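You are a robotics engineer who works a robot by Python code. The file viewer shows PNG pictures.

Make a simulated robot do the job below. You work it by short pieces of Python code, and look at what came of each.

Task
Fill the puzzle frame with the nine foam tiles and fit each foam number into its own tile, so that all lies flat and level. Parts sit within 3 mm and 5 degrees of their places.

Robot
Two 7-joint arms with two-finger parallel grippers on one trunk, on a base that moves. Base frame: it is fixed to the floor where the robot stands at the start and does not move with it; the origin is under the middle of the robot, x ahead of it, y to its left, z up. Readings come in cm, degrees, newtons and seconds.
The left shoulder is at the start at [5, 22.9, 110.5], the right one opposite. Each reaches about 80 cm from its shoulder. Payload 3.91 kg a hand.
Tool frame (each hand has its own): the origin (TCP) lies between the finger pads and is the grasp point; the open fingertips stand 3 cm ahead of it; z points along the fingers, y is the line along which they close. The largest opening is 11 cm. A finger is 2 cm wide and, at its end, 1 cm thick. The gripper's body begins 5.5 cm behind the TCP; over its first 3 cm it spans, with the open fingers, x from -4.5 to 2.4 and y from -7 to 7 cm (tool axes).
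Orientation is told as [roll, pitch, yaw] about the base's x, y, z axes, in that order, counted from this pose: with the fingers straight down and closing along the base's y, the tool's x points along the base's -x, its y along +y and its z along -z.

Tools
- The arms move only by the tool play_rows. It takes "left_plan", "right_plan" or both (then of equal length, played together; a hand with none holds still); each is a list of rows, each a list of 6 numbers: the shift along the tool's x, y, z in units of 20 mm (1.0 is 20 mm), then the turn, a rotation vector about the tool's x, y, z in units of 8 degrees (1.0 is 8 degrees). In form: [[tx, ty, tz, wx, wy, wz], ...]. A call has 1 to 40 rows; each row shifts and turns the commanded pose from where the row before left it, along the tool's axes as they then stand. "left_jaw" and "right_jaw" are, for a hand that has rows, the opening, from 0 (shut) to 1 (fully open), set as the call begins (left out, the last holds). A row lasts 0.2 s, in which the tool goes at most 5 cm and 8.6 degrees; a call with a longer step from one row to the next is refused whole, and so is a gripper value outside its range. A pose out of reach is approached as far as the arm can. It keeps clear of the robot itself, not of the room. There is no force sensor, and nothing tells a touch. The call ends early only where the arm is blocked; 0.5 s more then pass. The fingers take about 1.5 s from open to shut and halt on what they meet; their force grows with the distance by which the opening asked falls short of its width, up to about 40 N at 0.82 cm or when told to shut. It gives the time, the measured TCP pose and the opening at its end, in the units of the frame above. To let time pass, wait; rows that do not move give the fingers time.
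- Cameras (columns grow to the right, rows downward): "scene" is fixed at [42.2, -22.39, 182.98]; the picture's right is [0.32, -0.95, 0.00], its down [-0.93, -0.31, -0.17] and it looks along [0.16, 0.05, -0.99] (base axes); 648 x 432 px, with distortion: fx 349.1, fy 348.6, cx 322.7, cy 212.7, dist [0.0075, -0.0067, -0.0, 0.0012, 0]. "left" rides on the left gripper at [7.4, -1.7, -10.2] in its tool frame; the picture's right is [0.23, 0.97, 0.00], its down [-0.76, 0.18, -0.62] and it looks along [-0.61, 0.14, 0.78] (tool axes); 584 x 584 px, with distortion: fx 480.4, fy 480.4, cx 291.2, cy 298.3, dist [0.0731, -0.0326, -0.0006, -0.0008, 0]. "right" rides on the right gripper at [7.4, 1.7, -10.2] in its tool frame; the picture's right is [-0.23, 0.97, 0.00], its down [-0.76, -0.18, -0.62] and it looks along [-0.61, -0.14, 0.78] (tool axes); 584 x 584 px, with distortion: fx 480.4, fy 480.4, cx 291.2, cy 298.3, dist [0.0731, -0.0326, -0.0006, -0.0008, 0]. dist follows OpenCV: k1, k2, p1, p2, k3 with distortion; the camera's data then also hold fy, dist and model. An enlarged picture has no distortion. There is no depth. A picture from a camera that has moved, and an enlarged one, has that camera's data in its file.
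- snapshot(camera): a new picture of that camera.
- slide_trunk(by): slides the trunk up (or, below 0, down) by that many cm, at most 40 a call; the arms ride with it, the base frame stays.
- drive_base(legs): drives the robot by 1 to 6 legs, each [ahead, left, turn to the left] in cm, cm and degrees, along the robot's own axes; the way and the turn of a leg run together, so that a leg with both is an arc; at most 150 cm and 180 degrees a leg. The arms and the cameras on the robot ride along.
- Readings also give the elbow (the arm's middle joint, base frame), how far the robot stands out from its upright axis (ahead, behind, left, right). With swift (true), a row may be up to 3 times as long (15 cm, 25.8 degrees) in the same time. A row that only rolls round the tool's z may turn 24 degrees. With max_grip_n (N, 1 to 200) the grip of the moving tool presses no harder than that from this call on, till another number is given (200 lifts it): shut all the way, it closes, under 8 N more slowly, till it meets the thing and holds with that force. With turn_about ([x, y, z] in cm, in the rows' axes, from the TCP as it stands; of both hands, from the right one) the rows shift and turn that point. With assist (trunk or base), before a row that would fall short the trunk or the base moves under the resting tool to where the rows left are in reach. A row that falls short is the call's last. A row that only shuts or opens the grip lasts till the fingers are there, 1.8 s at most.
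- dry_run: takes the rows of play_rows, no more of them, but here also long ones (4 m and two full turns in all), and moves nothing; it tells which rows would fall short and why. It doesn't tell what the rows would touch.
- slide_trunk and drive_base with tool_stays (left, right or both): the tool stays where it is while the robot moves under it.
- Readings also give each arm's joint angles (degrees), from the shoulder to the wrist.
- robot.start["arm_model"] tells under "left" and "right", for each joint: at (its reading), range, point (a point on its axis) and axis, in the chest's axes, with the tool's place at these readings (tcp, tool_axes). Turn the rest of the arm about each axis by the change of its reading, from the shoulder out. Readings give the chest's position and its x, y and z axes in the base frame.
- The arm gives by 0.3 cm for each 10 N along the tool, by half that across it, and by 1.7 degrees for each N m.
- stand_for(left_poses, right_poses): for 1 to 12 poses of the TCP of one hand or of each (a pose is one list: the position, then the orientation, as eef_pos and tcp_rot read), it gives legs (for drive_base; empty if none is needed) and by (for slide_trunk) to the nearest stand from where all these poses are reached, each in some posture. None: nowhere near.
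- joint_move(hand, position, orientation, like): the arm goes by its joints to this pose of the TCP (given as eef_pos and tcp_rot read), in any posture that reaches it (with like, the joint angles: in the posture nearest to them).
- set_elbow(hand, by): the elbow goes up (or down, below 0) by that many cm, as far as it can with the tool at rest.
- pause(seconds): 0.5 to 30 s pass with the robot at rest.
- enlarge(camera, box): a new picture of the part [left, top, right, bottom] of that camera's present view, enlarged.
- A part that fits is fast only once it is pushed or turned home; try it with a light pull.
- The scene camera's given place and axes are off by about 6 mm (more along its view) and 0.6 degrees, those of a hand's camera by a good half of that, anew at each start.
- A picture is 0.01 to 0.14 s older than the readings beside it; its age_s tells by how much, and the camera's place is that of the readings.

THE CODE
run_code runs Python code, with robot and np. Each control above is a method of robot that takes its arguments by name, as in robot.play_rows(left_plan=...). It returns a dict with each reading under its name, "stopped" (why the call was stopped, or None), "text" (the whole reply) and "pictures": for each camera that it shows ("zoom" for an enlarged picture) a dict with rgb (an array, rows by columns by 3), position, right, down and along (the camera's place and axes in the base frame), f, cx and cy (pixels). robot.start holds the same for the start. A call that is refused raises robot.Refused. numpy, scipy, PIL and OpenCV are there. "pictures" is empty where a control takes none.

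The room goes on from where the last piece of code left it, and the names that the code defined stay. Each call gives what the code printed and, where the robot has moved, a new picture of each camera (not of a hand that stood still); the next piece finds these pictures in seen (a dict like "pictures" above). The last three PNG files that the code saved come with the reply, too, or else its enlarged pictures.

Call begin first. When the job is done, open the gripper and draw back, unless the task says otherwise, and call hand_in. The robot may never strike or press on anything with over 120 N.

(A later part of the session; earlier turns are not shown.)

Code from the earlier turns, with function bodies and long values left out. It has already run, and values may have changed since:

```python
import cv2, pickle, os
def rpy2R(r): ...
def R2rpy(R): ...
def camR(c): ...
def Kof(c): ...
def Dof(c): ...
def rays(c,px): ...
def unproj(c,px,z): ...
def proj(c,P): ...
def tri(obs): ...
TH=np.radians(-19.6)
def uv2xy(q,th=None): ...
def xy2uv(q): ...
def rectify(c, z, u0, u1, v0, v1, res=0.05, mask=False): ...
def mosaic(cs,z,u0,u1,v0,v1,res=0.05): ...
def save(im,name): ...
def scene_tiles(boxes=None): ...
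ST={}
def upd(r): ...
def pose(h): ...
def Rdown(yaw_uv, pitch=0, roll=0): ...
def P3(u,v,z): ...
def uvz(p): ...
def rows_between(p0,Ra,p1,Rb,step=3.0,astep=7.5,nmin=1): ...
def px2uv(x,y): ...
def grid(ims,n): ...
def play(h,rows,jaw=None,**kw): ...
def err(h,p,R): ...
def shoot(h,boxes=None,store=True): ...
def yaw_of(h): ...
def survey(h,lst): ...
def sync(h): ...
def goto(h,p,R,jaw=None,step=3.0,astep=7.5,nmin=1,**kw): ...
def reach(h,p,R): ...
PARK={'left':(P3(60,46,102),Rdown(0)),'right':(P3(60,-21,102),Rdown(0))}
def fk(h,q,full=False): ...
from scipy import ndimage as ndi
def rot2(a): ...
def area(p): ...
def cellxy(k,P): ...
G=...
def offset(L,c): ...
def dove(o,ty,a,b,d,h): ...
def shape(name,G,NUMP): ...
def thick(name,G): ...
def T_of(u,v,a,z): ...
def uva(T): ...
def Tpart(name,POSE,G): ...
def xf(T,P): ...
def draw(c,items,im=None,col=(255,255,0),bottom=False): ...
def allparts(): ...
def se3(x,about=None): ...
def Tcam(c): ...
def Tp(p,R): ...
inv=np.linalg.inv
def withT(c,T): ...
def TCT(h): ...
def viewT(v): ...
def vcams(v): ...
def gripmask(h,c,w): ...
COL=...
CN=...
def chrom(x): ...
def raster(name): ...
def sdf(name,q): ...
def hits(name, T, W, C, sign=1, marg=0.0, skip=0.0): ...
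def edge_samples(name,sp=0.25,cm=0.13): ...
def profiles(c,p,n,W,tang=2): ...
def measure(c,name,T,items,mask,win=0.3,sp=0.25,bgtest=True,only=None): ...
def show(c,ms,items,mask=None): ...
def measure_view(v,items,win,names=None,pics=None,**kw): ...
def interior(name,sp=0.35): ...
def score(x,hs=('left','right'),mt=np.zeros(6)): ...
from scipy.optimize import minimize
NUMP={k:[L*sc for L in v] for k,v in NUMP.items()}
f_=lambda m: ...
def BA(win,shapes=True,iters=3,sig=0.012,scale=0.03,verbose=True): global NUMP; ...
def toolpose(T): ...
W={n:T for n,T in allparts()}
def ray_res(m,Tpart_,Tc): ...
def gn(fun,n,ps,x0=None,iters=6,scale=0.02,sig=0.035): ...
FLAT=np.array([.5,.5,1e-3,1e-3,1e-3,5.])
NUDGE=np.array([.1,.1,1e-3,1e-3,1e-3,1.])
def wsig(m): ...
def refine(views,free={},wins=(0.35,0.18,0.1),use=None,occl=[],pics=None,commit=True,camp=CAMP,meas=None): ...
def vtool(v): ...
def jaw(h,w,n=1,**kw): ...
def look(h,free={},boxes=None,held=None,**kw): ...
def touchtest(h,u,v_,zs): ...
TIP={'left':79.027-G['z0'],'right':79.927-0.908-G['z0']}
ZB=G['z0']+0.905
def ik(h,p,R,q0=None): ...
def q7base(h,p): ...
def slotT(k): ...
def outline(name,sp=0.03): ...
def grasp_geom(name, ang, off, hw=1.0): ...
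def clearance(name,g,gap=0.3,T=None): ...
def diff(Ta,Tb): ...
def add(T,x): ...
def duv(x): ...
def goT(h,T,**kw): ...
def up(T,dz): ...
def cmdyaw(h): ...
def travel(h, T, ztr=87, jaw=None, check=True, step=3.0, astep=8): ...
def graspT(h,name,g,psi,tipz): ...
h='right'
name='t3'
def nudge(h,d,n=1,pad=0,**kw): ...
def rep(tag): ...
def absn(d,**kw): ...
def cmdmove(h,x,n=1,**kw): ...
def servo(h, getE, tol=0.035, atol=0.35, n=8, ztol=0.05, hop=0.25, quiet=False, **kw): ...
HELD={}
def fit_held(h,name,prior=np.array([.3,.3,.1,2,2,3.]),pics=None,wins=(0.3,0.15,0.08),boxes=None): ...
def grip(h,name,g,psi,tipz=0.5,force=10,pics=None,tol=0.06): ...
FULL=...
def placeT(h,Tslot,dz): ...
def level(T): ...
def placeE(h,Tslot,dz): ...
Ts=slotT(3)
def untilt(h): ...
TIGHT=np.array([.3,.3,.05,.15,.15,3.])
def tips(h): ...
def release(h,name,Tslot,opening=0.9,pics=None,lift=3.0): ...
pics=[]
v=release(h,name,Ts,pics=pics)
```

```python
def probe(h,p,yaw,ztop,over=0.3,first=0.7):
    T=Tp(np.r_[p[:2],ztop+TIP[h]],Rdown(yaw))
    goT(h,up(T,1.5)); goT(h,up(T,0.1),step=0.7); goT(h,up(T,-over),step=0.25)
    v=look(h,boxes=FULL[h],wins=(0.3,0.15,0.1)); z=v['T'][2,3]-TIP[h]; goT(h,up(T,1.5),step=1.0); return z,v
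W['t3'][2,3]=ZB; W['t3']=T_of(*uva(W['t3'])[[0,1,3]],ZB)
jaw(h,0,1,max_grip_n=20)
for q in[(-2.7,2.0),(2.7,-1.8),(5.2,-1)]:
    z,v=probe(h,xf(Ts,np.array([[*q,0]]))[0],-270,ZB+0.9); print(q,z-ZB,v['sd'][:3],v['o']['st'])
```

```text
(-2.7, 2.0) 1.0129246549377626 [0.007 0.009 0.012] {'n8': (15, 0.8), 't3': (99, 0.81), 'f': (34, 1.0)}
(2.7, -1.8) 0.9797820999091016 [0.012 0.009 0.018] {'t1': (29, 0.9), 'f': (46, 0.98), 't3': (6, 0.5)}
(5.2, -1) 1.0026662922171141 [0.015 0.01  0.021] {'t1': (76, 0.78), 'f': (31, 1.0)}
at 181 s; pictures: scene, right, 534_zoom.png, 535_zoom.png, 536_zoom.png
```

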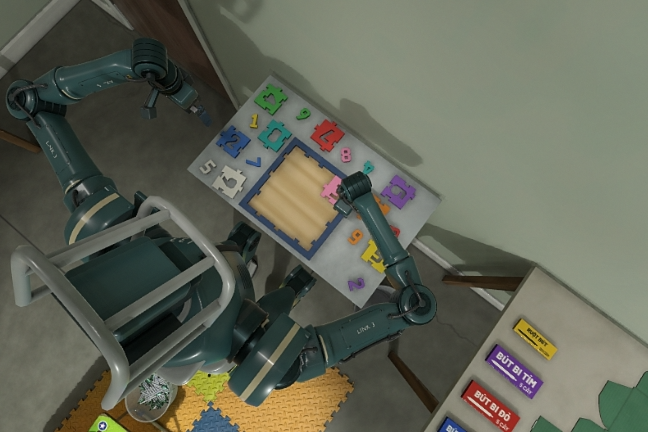

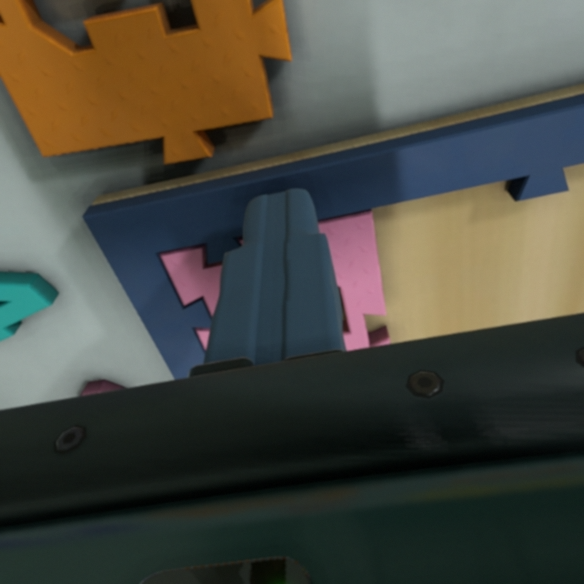

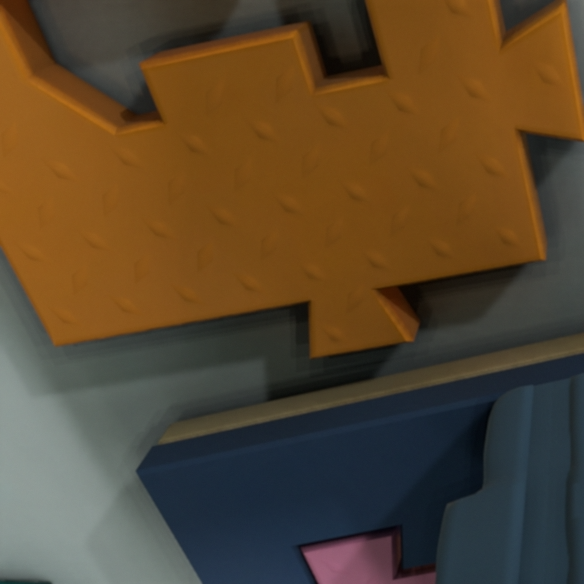

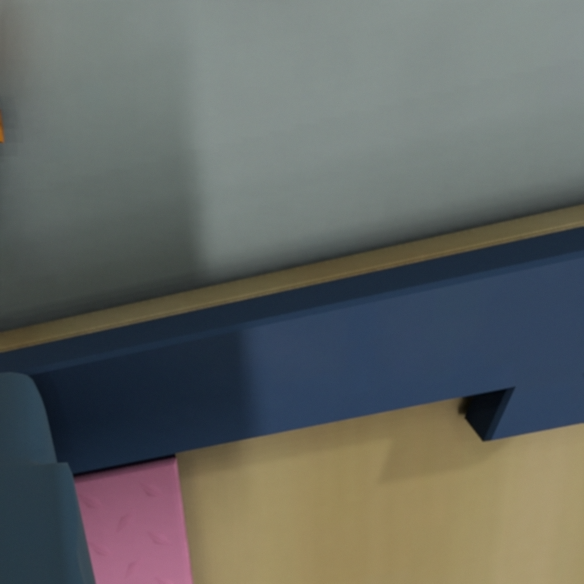

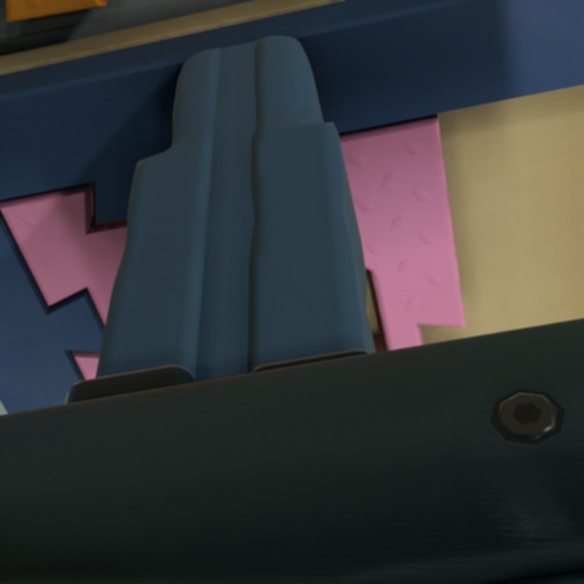

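```python
def pick(h,name,ang,off,psi,tipz=0.55,extra=1.0,force=10,pics=None,ztr=86,g=None):
    g=g or grasp_geom(name,ang,off); print(name,'grasp w %.2f ov %.2f'%(g['w'],g['ov']),clearance(name,g,extra/2))
    travel(h,up(graspT(h,name,g,psi,tipz),2.0),jaw=min(1,(g['w']+extra)/11),ztr=ztr,max_grip_n=None) if False else travel(h,up(graspT(h,name,g,psi,tipz),2.0),jaw=min(1,(g['w']+extra)/11),ztr=ztr)
    gt=lambda:graspT(h,name,g,psi,tipz); fr={name:NUDGE}
    v=look(h,{name:FLAT},wins=(0.5,0.3,0.15,0.1)); print('  seen',uva(W[name]),v['o']['st'])
    e=diff(up(gt(),0.8),v['T']); e[3:]=np.where(np.abs(e[3:])>0.35,e[3:],0); cmdmove(h,e)
    v=servo(h,lambda v:diff(up(gt(),0.8),v['T']),tol=0.1,ztol=0.15,free=fr,quiet=True)
    cmdmove(h,np.r_[diff(gt(),v['T'])[:3]*[.6,.6,1],0,0,0],n=2)
    v=servo(h,lambda v:diff(gt(),v['T']),tol=0.09,ztol=0.045,free=fr,quiet=True)
    assert v['ok']
    HELD[h]=(name,inv(v['T'])@W[name]); print('  tips above bottom %.3f'%(v['T'][2,3]-TIP[h]-W[name][2,3]),duv(diff(gt(),v['T'])))
    jaw(h,0,1,max_grip_n=force); upd(robot.pause(seconds=0.5)); print('  width',ST[h+'_width'],'want',round(g['w'],2))
    assert abs(ST[h+'_width']-g['w'])<0.25
    cmdmove(h,np.array([0,0,2.5,0,0,0]),step=0.6)
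    v=fit_held(h,name,np.array([.3,.3,.1,2,2,3.]) ,pics=pics); return v
def settle_fit(h,name,boxes=None):
    T=HELD[h][1]; tilt=np.degrees(np.arccos(min(1,-T[2,2]))); print('  tilt in hand %.2f'%tilt)
    if tilt<(1.0 if name[0]=='t' else 2.5): untilt(h); return fit_held(h,name,TIGHT,boxes=boxes)
    raise RuntimeError('tilted')
h='right';name='t6'; pics=[]
v=pick(h,name,90,-1.2,0,pics=pics); v=settle_fit(h,name); save(grid(pics,2),'ov.png')
```

```text
t6 grasp w 7.89 ov 1.52 (9.0, 'f')
  seen [ 82.359  -9.43   75.773 -91.118   0.   ] {'t6': (180, 0.94)}
  tips above bottom 0.537 [-0.009  0.035  0.013  0.205 -0.039 -0.124]
  width 7.91 want 7.89
no edges
  held shift [-0.002 -0.005  0.062  0.118  0.013  0.083] sd [0.012 0.005 0.02  0.257 0.228 0.099] n 135 inl 1.0 pose [ 82.39   -9.586  78.249 -91.122   0.167] w 7.91
  tilt in hand 0.10
no edges
  held shift [ 0.003  0.     0.004 -0.018  0.003 -0.012] sd [0.01  0.005 0.017 0.131 0.124 0.098] n 125 inl 1.0 pose [ 82.388  -9.586  78.253 -91.134   0.202] w 7.91
at 199 s; pictures: scene, right, ov.png
```

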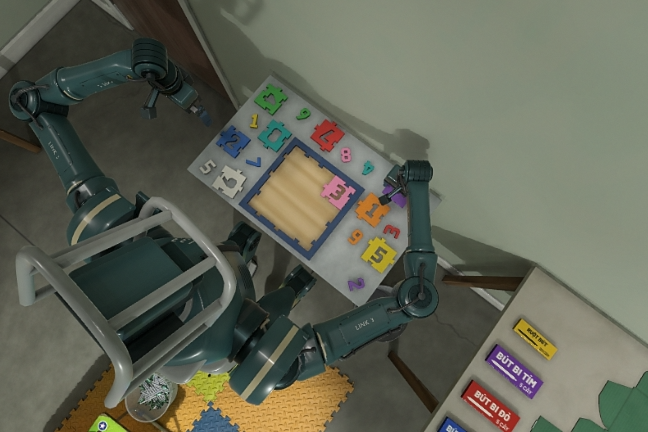

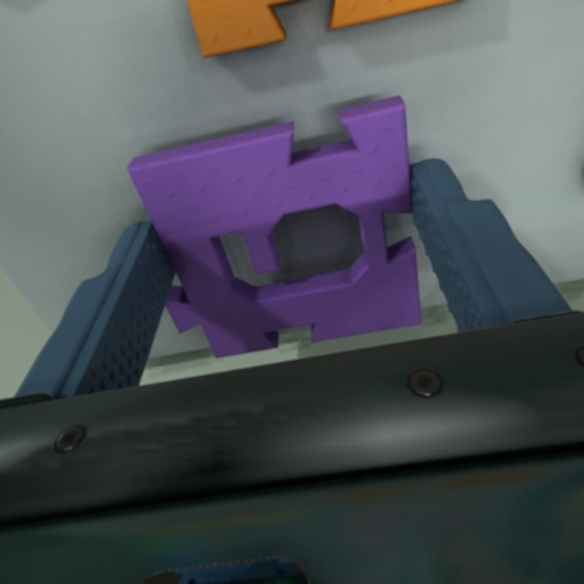

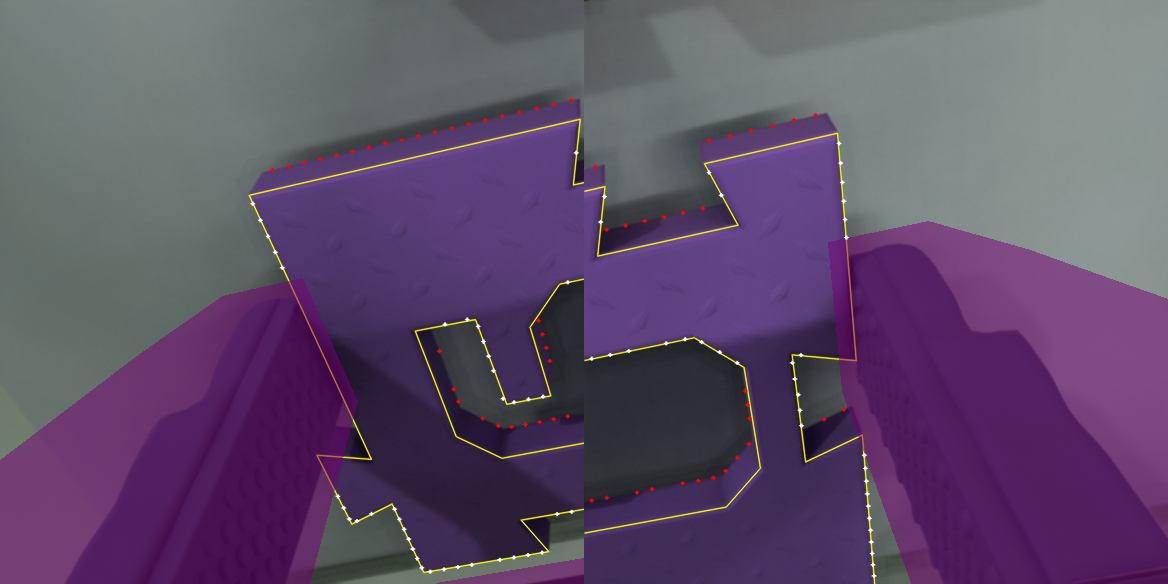

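```python
def setdown(h,name,Tt,pics=None):
    travel(h,level(placeT(h,Tt,1.6)),ztr=85,step=2.5,astep=7)
    v=look(h,held=HELD[h],boxes=FULL[h]); e=placeE(h,Tt,0.04)(v); print('  setdown',duv(e),v['o']['st'] if v['o'] else None)
    cmdmove(h,np.r_[0,0,e[2],0,0,0],step=0.5)
    v=look(h,held=HELD[h],boxes=FULL[h]); Tn=v['T']@HELD[h][1]; a=uva(Tn); print('  at',a)
    jaw(h,ST[h+'_width']+0.9,1); upd(robot.pause(seconds=0.5)); HELD[h]=None
    W[name]=T_of(a[0],a[1],a[3],Tt[2,3]); cmdmove(h,np.array([0,0,2.5,0,0,0.]))
    v=look(h,{name:FLAT},boxes=FULL[h],pics=pics); print('  lies',uva(W[name]),v['o']['st'])
setdown(h,name,T_of(58.5,13,-91,ZB))
pics=[]; v=pick(h,name,0,0.8,-90,pics=pics,ztr=84); v=settle_fit(h,name); save(grid(pics,2),'ov.png')
```

```text
setdown [ 0.031  0.053 -1.512 -0.109 -0.167  0.107] {'f': (6, 1.0)}
  at [ 58.535  12.937  76.691 -91.101   0.222]
  lies [ 58.518  12.885  76.678 -90.966   0.   ] {'t6': (269, 0.96), 'f': (13, 1.0)}
t6 grasp w 7.89 ov 1.96 (2.52, 'f')
  seen [ 58.512  12.91   76.678 -91.039   0.   ] {'t6': (148, 0.97), 'f': (36, 0.78)}
  tips above bottom 0.535 [-0.042 -0.074  0.015 -0.257 -0.107 -0.067]
  width 7.92 want 7.89
  held shift [-0.078 -0.027 -0.002 -0.013  0.053  0.175] sd [0.005 0.01  0.018 0.206 0.252 0.112] n 142 inl 1.0 pose [ 58.664  12.883  79.06  -90.859   0.053] w 7.92
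  tilt in hand 0.29
  held shift [-0.    -0.001  0.007  0.065  0.042 -0.046] sd [0.005 0.009 0.016 0.123 0.128 0.099] n 143 inl 1.0 pose [ 58.669  12.885  79.063 -90.906   0.167] w 7.92
at 217 s; pictures: scene, right, ov.png
```

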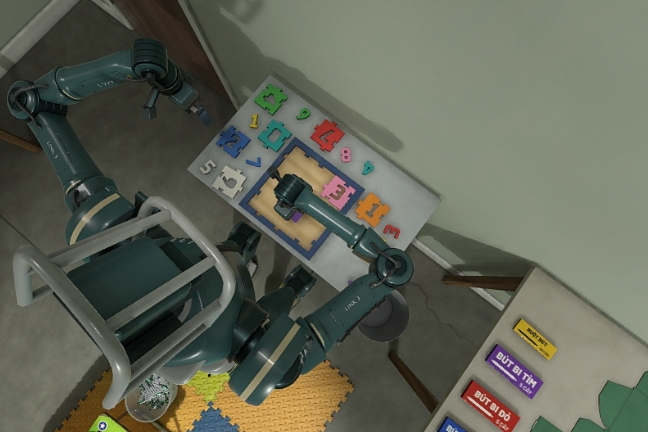

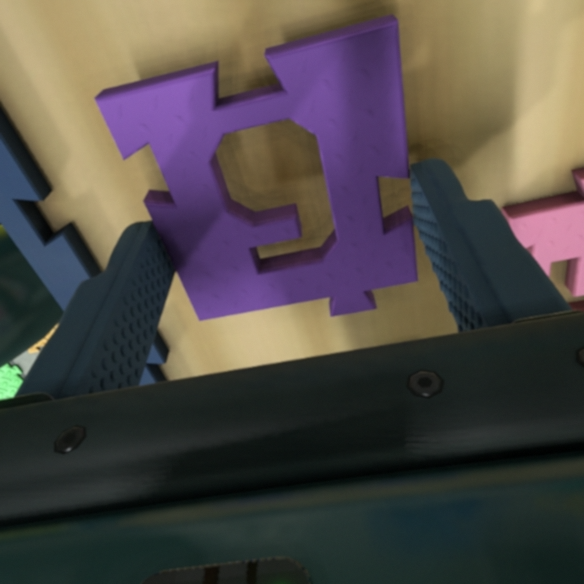

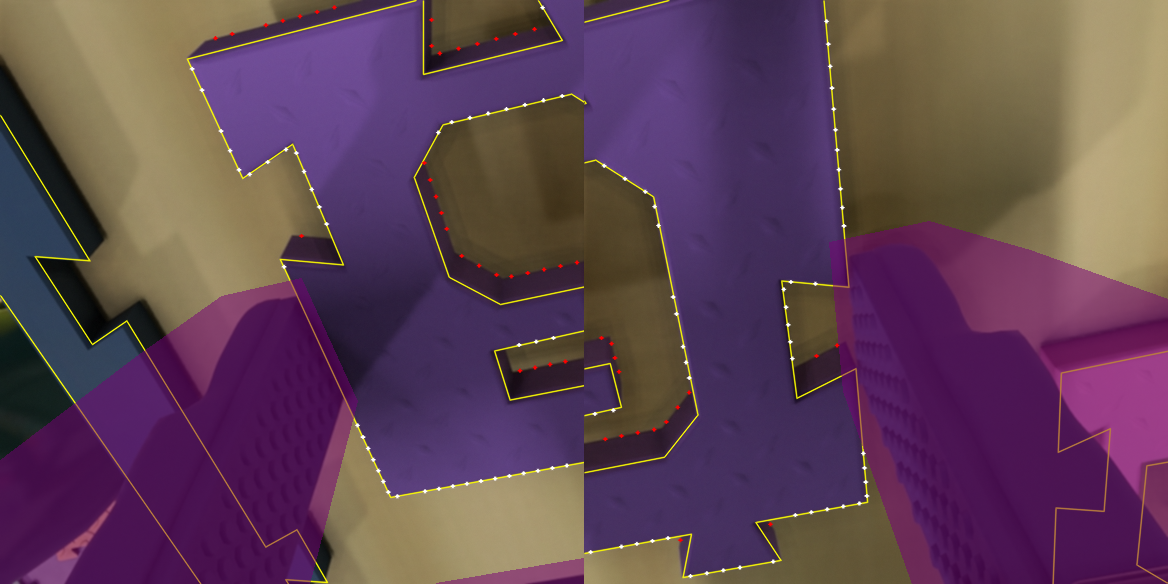

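```python
def segdist(q,loops):
    A=np.vstack(loops); B=np.vstack([np.roll(L,-1,0) for L in loops]); e=B-A
    t=np.clip(np.einsum('nkc,kc->nk',q[:,None]-A,e)/np.sum(e*e,1),0,1)
    d=np.linalg.norm(q[:,None]-(A+t[...,None]*e),axis=2).min(1)
    cr=((A[:,1]>q[:,None,1])!=(B[:,1]>q[:,None,1]))&(q[:,None,0]<A[:,0]+(q[:,None,1]-A[:,1])*e[:,0]/np.where(e[:,1]==0,1e-12,e[:,1]))
    return np.where(cr.sum(1)%2==1,-d,d)
PLACED=['t3']
def gaps(name,T,others):
    q=outline(name,0.15); Wp=xf(T,np.c_[q,np.zeros(len(q))])
    return np.min([segdist(xf(inv(W[n]),Wp)[:,:2],shape(n,G,NUMP)) for n in others],0)
def bestslot(k):
    name='t%d'%k; T0=slotT(k); oth=['f']+[n for n in PLACED if n[0]=='t' and n!=name]
    def f(x):
        d=gaps(name,T0@se3([x[0],x[1],0,0,0,x[2]*10]),oth); return np.log(np.sum(np.exp(-d/0.01)))*0.01+np.sum(x**2)*12
    r=minimize(f,np.zeros(3),method='Nelder-Mead',options=dict(initial_simplex=np.vstack([np.zeros(3),np.eye(3)*0.02]),xatol=0.002,fatol=1e-4))
    T=T0@se3([r.x[0],r.x[1],0,0,0,r.x[2]*10]); print('  slot shift',r.x*[1,1,10],'min gap %.3f (nominal %.3f)'%(gaps(name,T,oth).min(),gaps(name,T0,oth).min())); return T
Ts=bestslot(6)
travel(h,level(placeT(h,Ts,2.0)),ztr=84,step=2.5,astep=7); print(ST['right_joint angles'])
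pics=[]; v=look(h,held=HELD[h],boxes=FULL[h],pics=pics); print(duv(placeE(h,Ts,2.0)(v)),v['sd'],v['o']['st']); save(grid(pics,3),'ov.png')
```

```text
slot shift [-0.012  0.002 -0.055] min gap 0.065 (nominal 0.068)
[80.7, 30.5, -96.0, 110.0, -101.3, 82.9, -98.7]
[ 0.026  0.176 -0.035  0.147 -0.022  0.33 ] [0.021 0.017 0.024 0.068 0.073 0.047] {'n6': (10, 1.0), 'f': (40, 1.0), 't3': (33, 0.76), 't1': (8, 1.0)}
at 222 s; pictures: scene, right, ov.png
```

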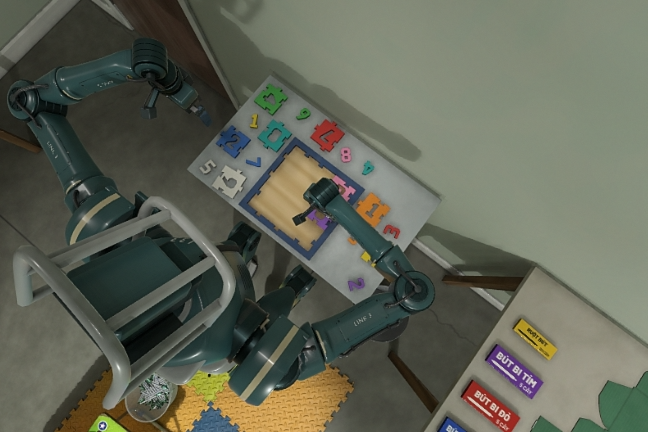

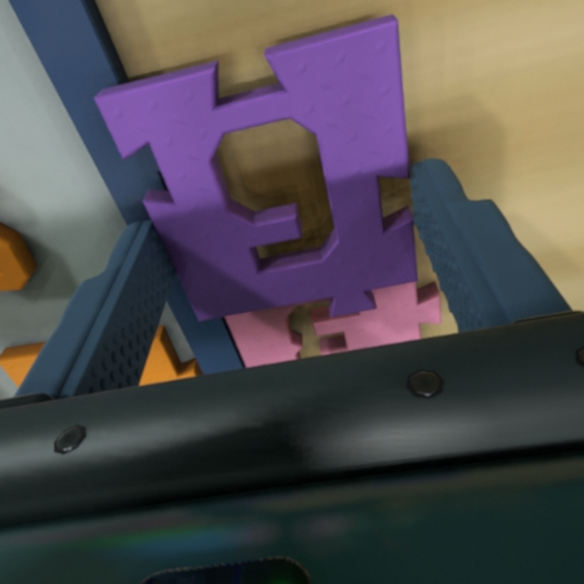

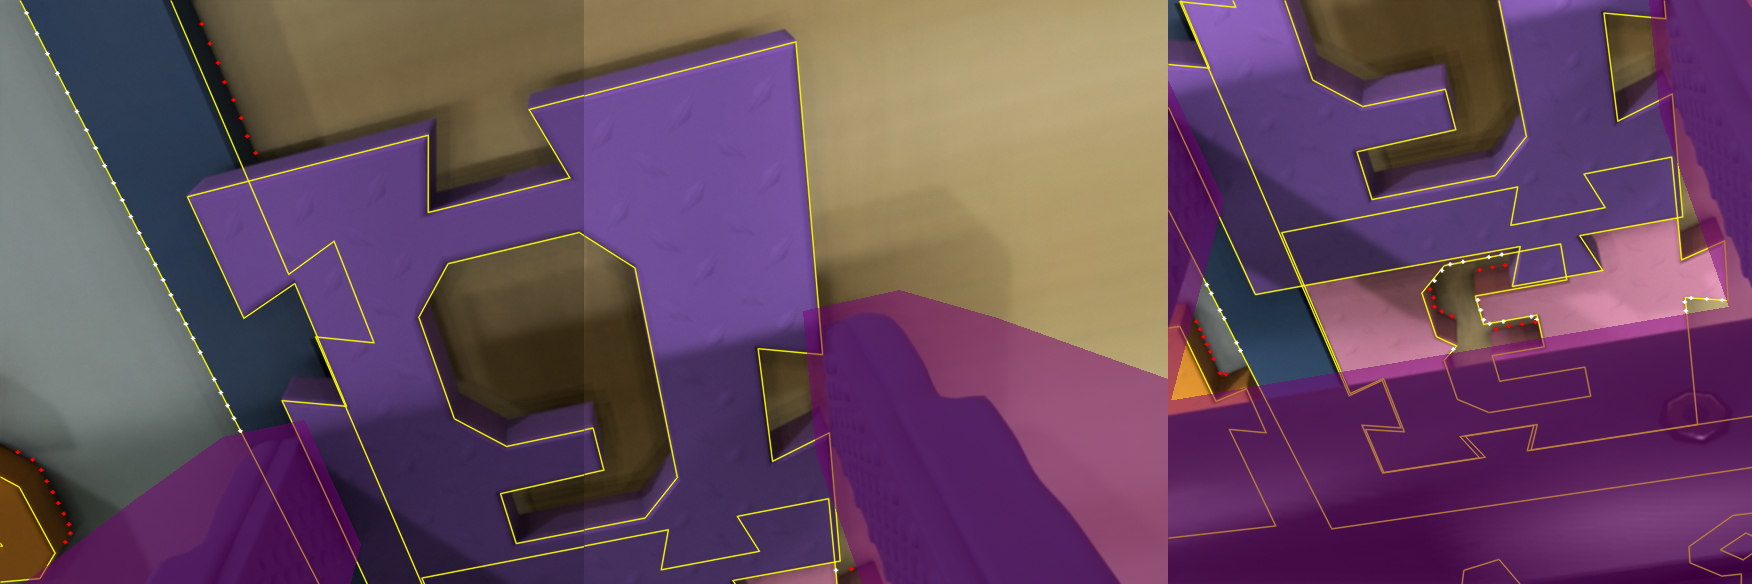

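```python
import inspect
def onwood(name,T): return name=='f' or np.abs(xf(inv(W['f']),T[:3,3][None])[0,:2]).max()<13
def measure(c,name,T,items,mask,win=0.3,sp=0.25,bgtest=True,only=None):
    V,I,J,F=edge_samples(name,sp if name[0]!='n' else 0.15); t=thick(name,G); C=np.array(c['position'])
    q=V[I]+(V[J]-V[I])*F[:,None]; e=V[J]-V[I]; e/=np.linalg.norm(e,axis=1)[:,None]; nr=np.c_[e[:,1],-e[:,0]]
    Cl=xf(inv(T),C[None])[0]; facing=np.sum((Cl[:2]-q)*nr,1)>0
    lev=np.where(facing,0,1); Wp_=xf(T,np.c_[q,lev*t]); dep=(Wp_-C)@c['along']
    ok=dep>4
    if only is not None: ok&=only(q,lev,I)
    if not ok.any(): return None
    p=proj(c,Wp_); H_,W_=mask.shape
    ok&=(p[:,0]>8)&(p[:,1]>8)&(p[:,0]<W_-9)&(p[:,1]<H_-9)
    if name=='f': ok&=~((I<4)&facing)
    if ok.sum()<2: return None
    ix=np.where(ok)[0]; q,e,nr,lev,Wp_,p,dep,I,J=[a[ix] for a in(q,e,nr,lev,Wp_,p,dep,I,J)]
    ok=mask[p[:,1].astype(int),p[:,0].astype(int)]==0
    Wo=xf(T,np.c_[q+nr*0.12,lev*t]); Wi=xf(T,np.c_[q-nr*0.1,np.full(len(q),t)])
    for n2,T2 in items:
        if np.linalg.norm(T2[:3,3]-T[:3,3])>(24 if 'f' in(name,n2) else 14): continue
        ok&=~hits(n2,T2,Wo,C,1,0.03)
        if n2!=name and T2[2,3]>T[2,3]+0.3: ok&=~hits(n2,T2,Wi,C,1,0.03)
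        if n2==name or bgtest: ok&=~hits(n2,T2,Wo,C,-1,0.03)
    if ok.sum()<1: return None
    ix=np.where(ok)[0]; q,e,nr,lev,Wp_,p,dep,I,J=[a[ix] for a in(q,e,nr,lev,Wp_,p,dep,I,J)]
    pe=proj(c,xf(T,np.c_[q+e*0.05,lev*t]))-p; pe/=np.linalg.norm(pe,axis=1)[:,None]; n=np.c_[-pe[:,1],pe[:,0]]
    n*=np.sign(np.sum((proj(c,xf(T,np.c_[q+nr*0.05,lev*t]))-p)*n,1))[:,None]
    Wp=max(2,int(np.ceil(win*c['f']/np.median(dep)))); s,pr=profiles(c,p,n,Wp)
    wood=onwood(name,T); ch=chrom(pr)
    dv=chrom(COL[CN[name]])-chrom((150,135,105) if name=='f' else (150,125,75) if wood else (120,128,125)); dv/=np.linalg.norm(dv)
    f=ch@dv
    if CN[name]=='white' and not wood: f=2*f+0.12*np.log(pr.sum(-1)+10)*(lev[:,None]-0.3*(1-lev[:,None]))
    g=ndi.gaussian_filter1d(-f,2.2,axis=1,order=1)*2
    gw=g*np.exp(-0.5*(s/(Wp*1.0))**2); gw[:,:8]=-1; gw[:,-8:]=-1
    k=gw.argmax(1); r=np.arange(len(k)); a,b,d=g[r,k-1],g[r,k],g[r,k+1]
    off=s[k]+0.5*np.clip(0.5*(a-d)/np.minimum(a-2*b+d,-1e-9),-1,1)
    A=pr[r,k-6];B=pr[r,k+6]; D=B-A; seg=pr[r[:,None],k[:,None]+np.arange(-5,6)]
    al=np.einsum('nkc,nc->nk',seg-A[:,None],D)/(np.sum(D*D,1)[:,None]+1e-6)
    off2=s[k]+2.75-0.5*np.clip(al,-.15,1.15).sum(1)
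    off=np.where(np.abs(off2-off)<1.8,off2,off)
    good=(b>0.008)&(b>=a)&(b>=d)
    pm=p+n*off[:,None]
    if not good.any(): return None
    dc=np.c_[(pm[:,0]-c['cx'])/c['f'],(pm[:,1]-c['cy'])/c['f'],np.ones(len(pm))]
    lying=T[2,3]<ZB+0.3 and wood
    w=np.where(lev==0,0.3 if lying else 0.8,1.)*np.clip(np.linalg.norm(D,axis=1)/20,0.2,1)*(2.5 if CN[name]=='white' and wood else 1)
    return dict(name=name,I=I[good],J=J[good],lev=lev[good],d=dc[good],px=pm[good],p0=p[good],g=b[good],off=(off*dep/c['f'])[good],dep=dep[good],w=w[good])
def insert(h,name,Ts,tol=0.03,pics=None,boxes=None,tries=3,use=None):
    kw=dict(held=HELD[h],boxes=boxes or FULL[h],use=use); tz=tips(h); zin=1.0-tz+0.08
    v=servo(h,placeE(h,Ts,1.6),tol=0.08,ztol=0.15,quiet=True,**kw)
    for tr in range(tries):
        v=servo(h,placeE(h,Ts,1.17),tol=tol,ztol=0.07,n=10,quiet=True,**kw); print('  aligned',duv(placeE(h,Ts,1.17)(v)),'sd',v['sd'][:3],v['o']['st'])
        if not v['ok']: continue
        ok=True
        for dz in(0.8,zin):
            e=placeE(h,Ts,dz)(v); cmdmove(h,np.r_[e[:2]*0.5,e[2],0,0,0],n=2)
            pc=[]; v=look(h,pics=pc,**kw); d=duv(placeE(h,Ts,dz)(v)); print('  dz %.2f'%dz,d)
            if d[2]<-0.13: ok=False; break
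        if pics is not None: pics[:]=pc
        if ok: return v
        print('  blocked'); cmdmove(h,np.array([0,0,0.8,0,0,0.])); fit_held(h,name,boxes=boxes or FULL[h]); kw['held']=HELD[h]
    raise RuntimeError('not inserted')
def flatten(name,z): a=uva(W[name]); W[name]=T_of(a[0],a[1],a[3],z)
pics=[]; v=insert(h,name,Ts,pics=pics); save(grid(pics,3),'ov.png')
```

```text
aligned [-0.017 -0.018  0.066  0.274  0.055 -0.155] sd [0.02  0.015 0.021] {'n6': (12, 1.0), 'f': (33, 0.97), 't3': (28, 0.96), 't1': (4, 1.0)}
  dz 0.80 [ 0.029 -0.054 -0.142  0.177  0.043 -0.165]
  blocked
  held shift [ 0.004 -0.007  0.004  0.298  0.168 -0.01 ] sd [0.005 0.01  0.023 0.322 0.355 0.119] n 140 inl 1.0 pose [62.339  5.028 78.334  0.018  0.333] w 7.92
  aligned [-0.024 -0.028 -0.016 -0.086 -0.006 -0.113] sd [0.018 0.014 0.02 ] {'n6': (10, 1.0), 'f': (38, 1.0), 't3': (27, 1.0), 't1': (1, 1.0)}
  dz 0.80 [-0.02  -0.036  0.008  0.023 -0.004 -0.174]
  dz 0.55 [-0.049  0.     0.007  0.012 -0.042 -0.142]
at 238 s; pictures: scene, right, ov.png
```

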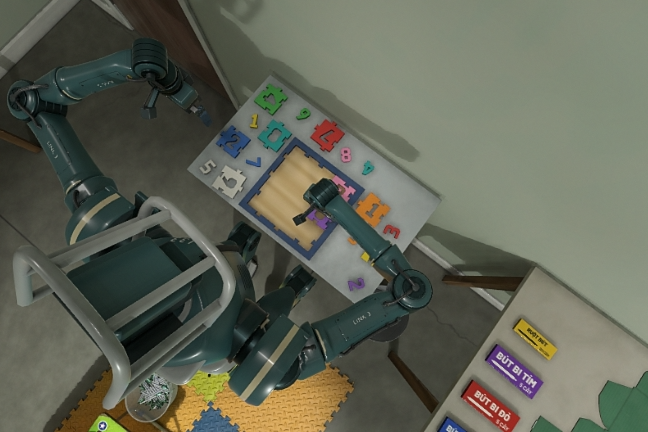

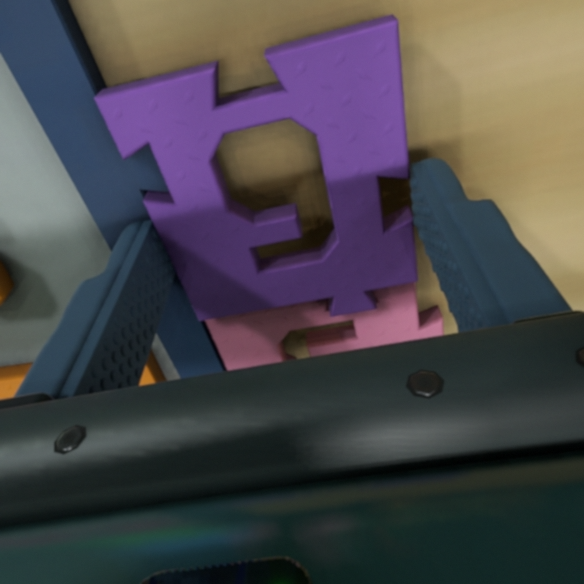

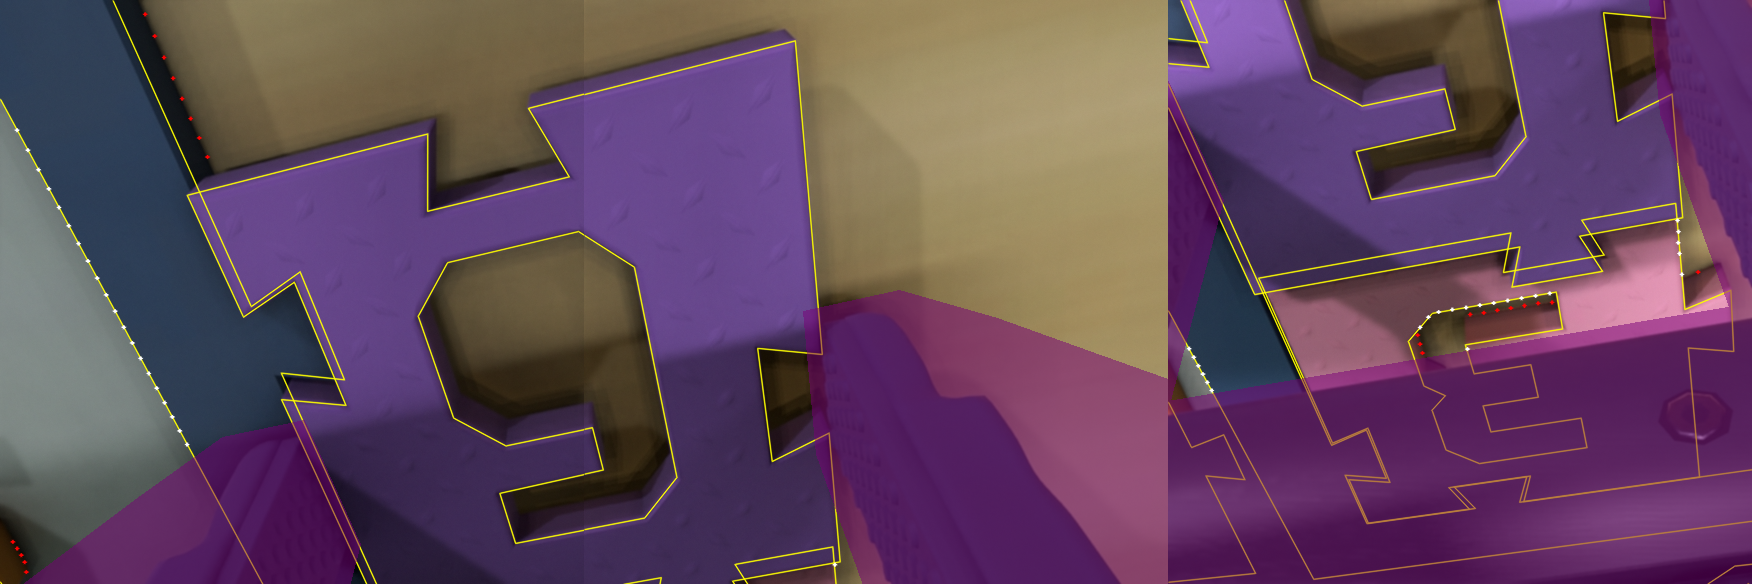

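```python
def finish_tile(h,name,Ts,pics=None):
    v=release(h,name,Ts,pics=pics); d=duv(diff(W[name],Ts))
    assert abs(d[2])<0.2 and np.abs(d[3:5]).max()<1.8,'not flat'
    flatten(name,ZB); PLACED.append(name); cmdmove(h,np.array([0,0,3.,0,0,0]),step=2)
    v2=shoot(h,FULL[h],False); fr={n:np.array([.04,.04,1e-3,1e-3,1e-3,.4]) for n in PLACED if n[0]=='t' and np.linalg.norm(W[n][:3,3]-W[name][:3,3])<12}; fr[name]=NUDGE
    o=refine([v,v2],fr,wins=(0.18,0.1))
    for n in fr: print('  ',n,duv(diff(W[n],slotT(int(n[1]))))[[0,1,5]],o['sd'][n][[0,1,5]],o['st'].get(n))
pics=[]; finish_tile(h,name,Ts,pics); save(grid(pics,3),'ov.png')
name='t1'; pics=[]; v=pick(h,name,90,-0.8,-90,pics=pics); v=settle_fit(h,name); save(grid(pics,2),'ov2.png')
```

```text
lies [ 0.03   0.021 -0.01   0.235 -0.398  0.1  ] sd [0.01  0.02  0.043 0.513 0.599 0.129] {'n6': (26, 0.96), 't6': (132, 0.99), 'f': (42, 1.0), 't3': (93, 0.96), 't1': (8, 1.0)}
   t3 [ 0.023 -0.002 -0.137] [0.01  0.012 0.119] (215, 0.91)
   t6 [0.021 0.039 0.081] [0.009 0.011 0.094] (240, 1.0)
t1 grasp w 7.89 ov 1.97 (1.94164878389476, 'n6')
  seen [72.783 -6.637 75.773 -3.11   0.   ] {'n3': (39, 1.0), 'n6': (24, 0.83), 't1': (130, 0.95), 't5': (16, 0.94)}
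  tips above bottom 0.533 [-0.023 -0.045  0.017  0.053  0.055 -0.049]
  width 7.9 want 7.89
  held shift [ 0.006  0.066 -0.002 -0.013 -0.079  0.07 ] sd [0.011 0.006 0.018 0.268 0.222 0.13 ] n 122 inl 1.0 pose [72.852 -6.741 78.278 -3.095  0.039] w 7.9
  tilt in hand 0.08
  held shift [-0.002  0.     0.002 -0.014 -0.011  0.022] sd [0.01  0.006 0.016 0.132 0.124 0.106] n 119 inl 1.0 pose [72.852 -6.74  78.279 -3.069  0.066] w 7.9
at 250 s; pictures: scene, right, ov.png, ov2.png
```

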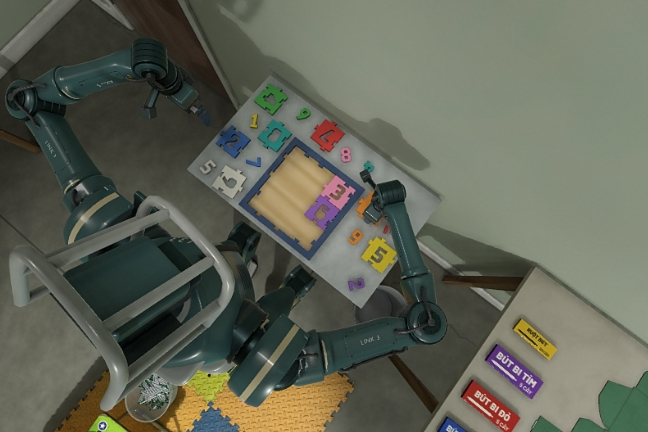

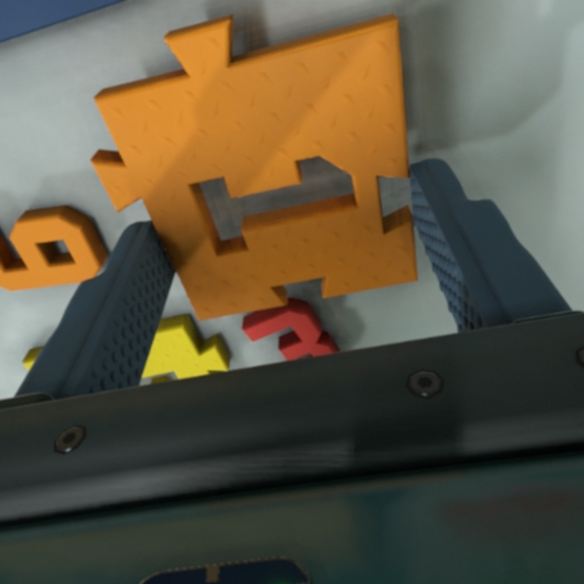

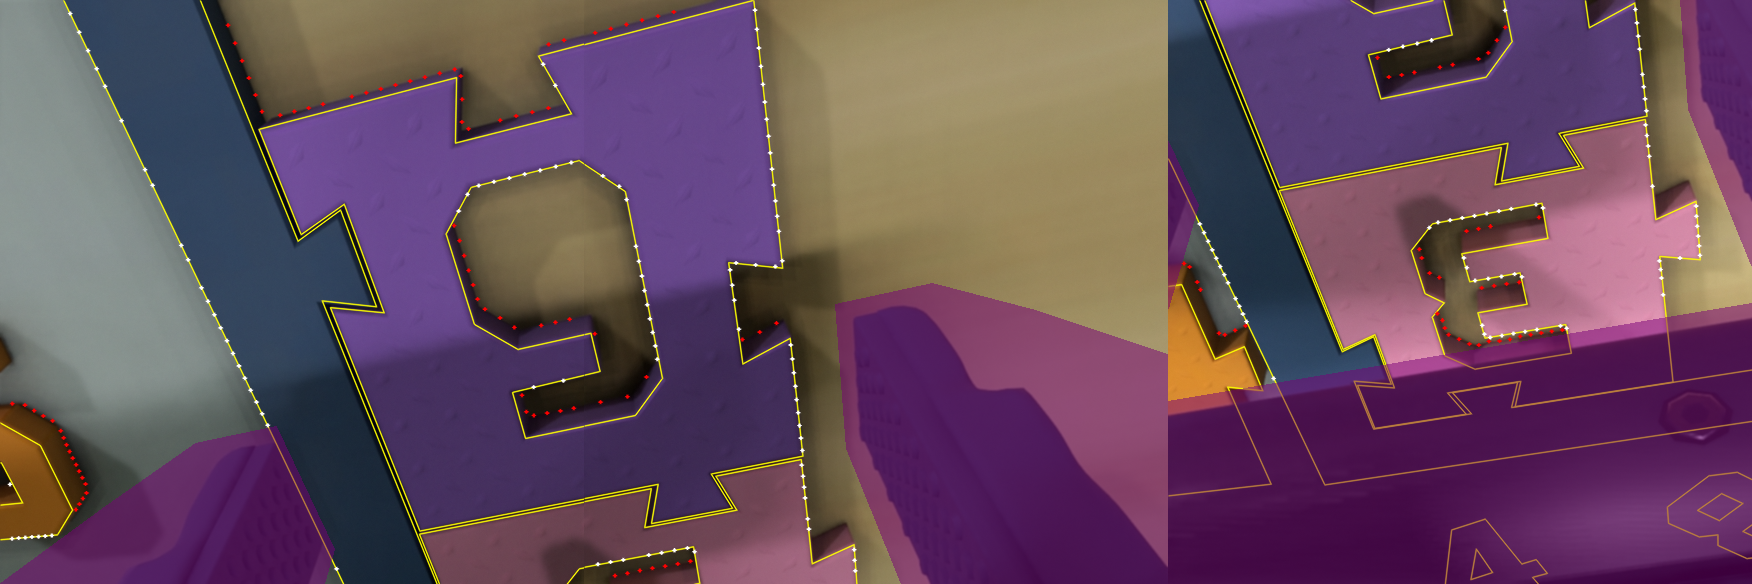

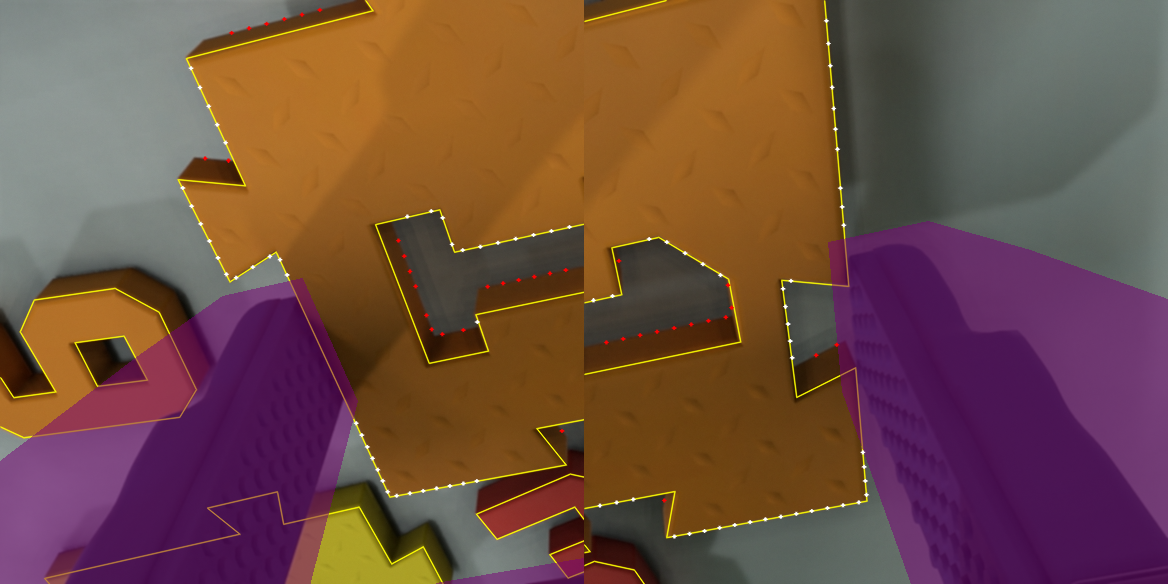

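```python
def place_tile(h,name,ztr=85):
    k=int(name[1]); Ts=bestslot(k)
    travel(h,level(placeT(h,Ts,2.0)),ztr=ztr,step=2.5,astep=7); print('  q',ST[h+'_joint angles'])
    p1=[]; insert(h,name,Ts,pics=p1); p2=[]
    try: finish_tile(h,name,Ts,p2)
    finally: save(cv2.resize(grid(p1+p2,3),None,fx=.75,fy=.75,interpolation=cv2.INTER_AREA),'ov.png')
place_tile(h,name)
```

```text
slot shift [ 0.01  -0.009 -0.009] min gap 0.064 (nominal 0.068)
  q [78.0, -0.7, -91.3, 70.9, -101.1, 85.2, -17.5]
  not converged
  aligned [ 0.067 -0.065 -0.022  0.025 -0.018  0.143] sd [0.013 0.014 0.031] {'f': (45, 0.96), 't7': (20, 1.0)}
  aligned [ 0.004  0.014  0.024  0.018 -0.001  0.181] sd [0.013 0.012 0.034] {'f': (61, 0.97), 't7': (21, 1.0)}
  dz 0.80 [ 0.041 -0.004 -0.005  0.182 -0.043  0.138]
  dz 0.55 [ 0.002  0.038 -0.026  0.01   0.026  0.019]
  lies [ 0.005 -0.051 -0.023 -0.189 -0.042  0.119] sd [0.027 0.022 0.059 0.358 0.447 0.203] {'t1': (146, 0.92), 'f': (64, 0.98), 't7': (27, 1.0)}
   t1 [ 0.003 -0.054  0.041] [0.007 0.009 0.073] (287, 0.94)
at 270 s; pictures: scene, right, ov.png
```

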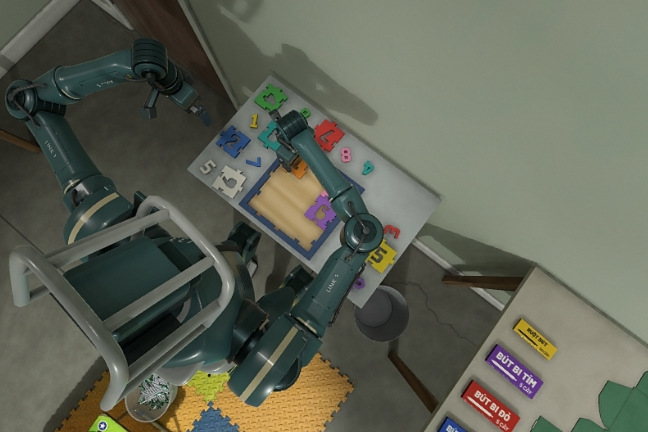

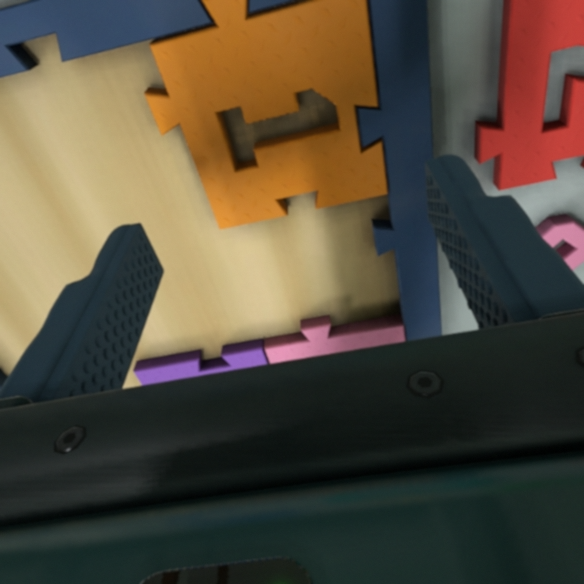

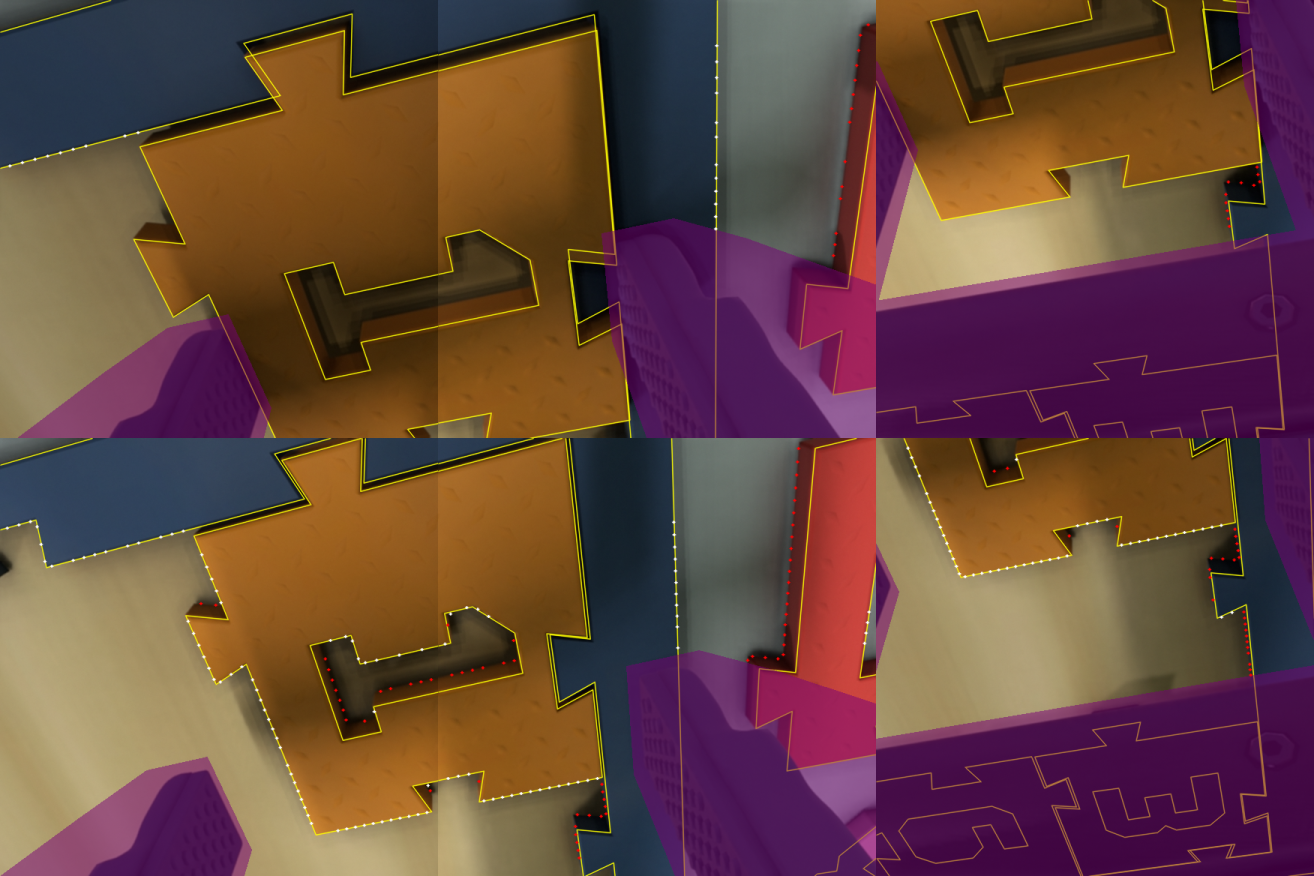

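```python
def park(h):
    travel(h,Tp(*PARK[h]),ztr=92,step=4)
park('right')
h='left';name='t2'; bestslot(2)
pics=[]; v=pick(h,name,90,-0.4,90,pics=pics,ztr=90); v=settle_fit(h,name); save(grid(pics,2),'ov2.png')
```

```text
slot shift [ 0.019 -0.002  0.022] min gap 0.055 (nominal 0.034)
t2 grasp w 7.89 ov 1.96 (1.4686047800548656, 'n1')
  seen [63.084 41.855 75.773 -0.029  0.   ] {'n1': (20, 1.0), 't2': (191, 0.97), 'n5': (27, 0.74), 't9': (8, 0.75)}
  tips above bottom 0.518 [-0.07   0.074  0.032 -0.033  0.046 -0.035]
  width 7.89 want 7.89
  held shift [-0.014  0.131  0.001 -0.057  0.083  0.061] sd [0.01  0.005 0.018 0.233 0.205 0.102] n 154 inl 1.0 pose [63.223 41.917 78.171 -0.081  0.044] w 7.89
  tilt in hand 0.11
  held shift [ 0.001 -0.001  0.002 -0.027  0.028 -0.007] sd [0.009 0.005 0.015 0.126 0.121 0.095] n 154 inl 1.0 pose [63.222 41.914 78.175 -0.08   0.09 ] w 7.89
at 285 s; pictures: scene, right, left, ov2.png
```

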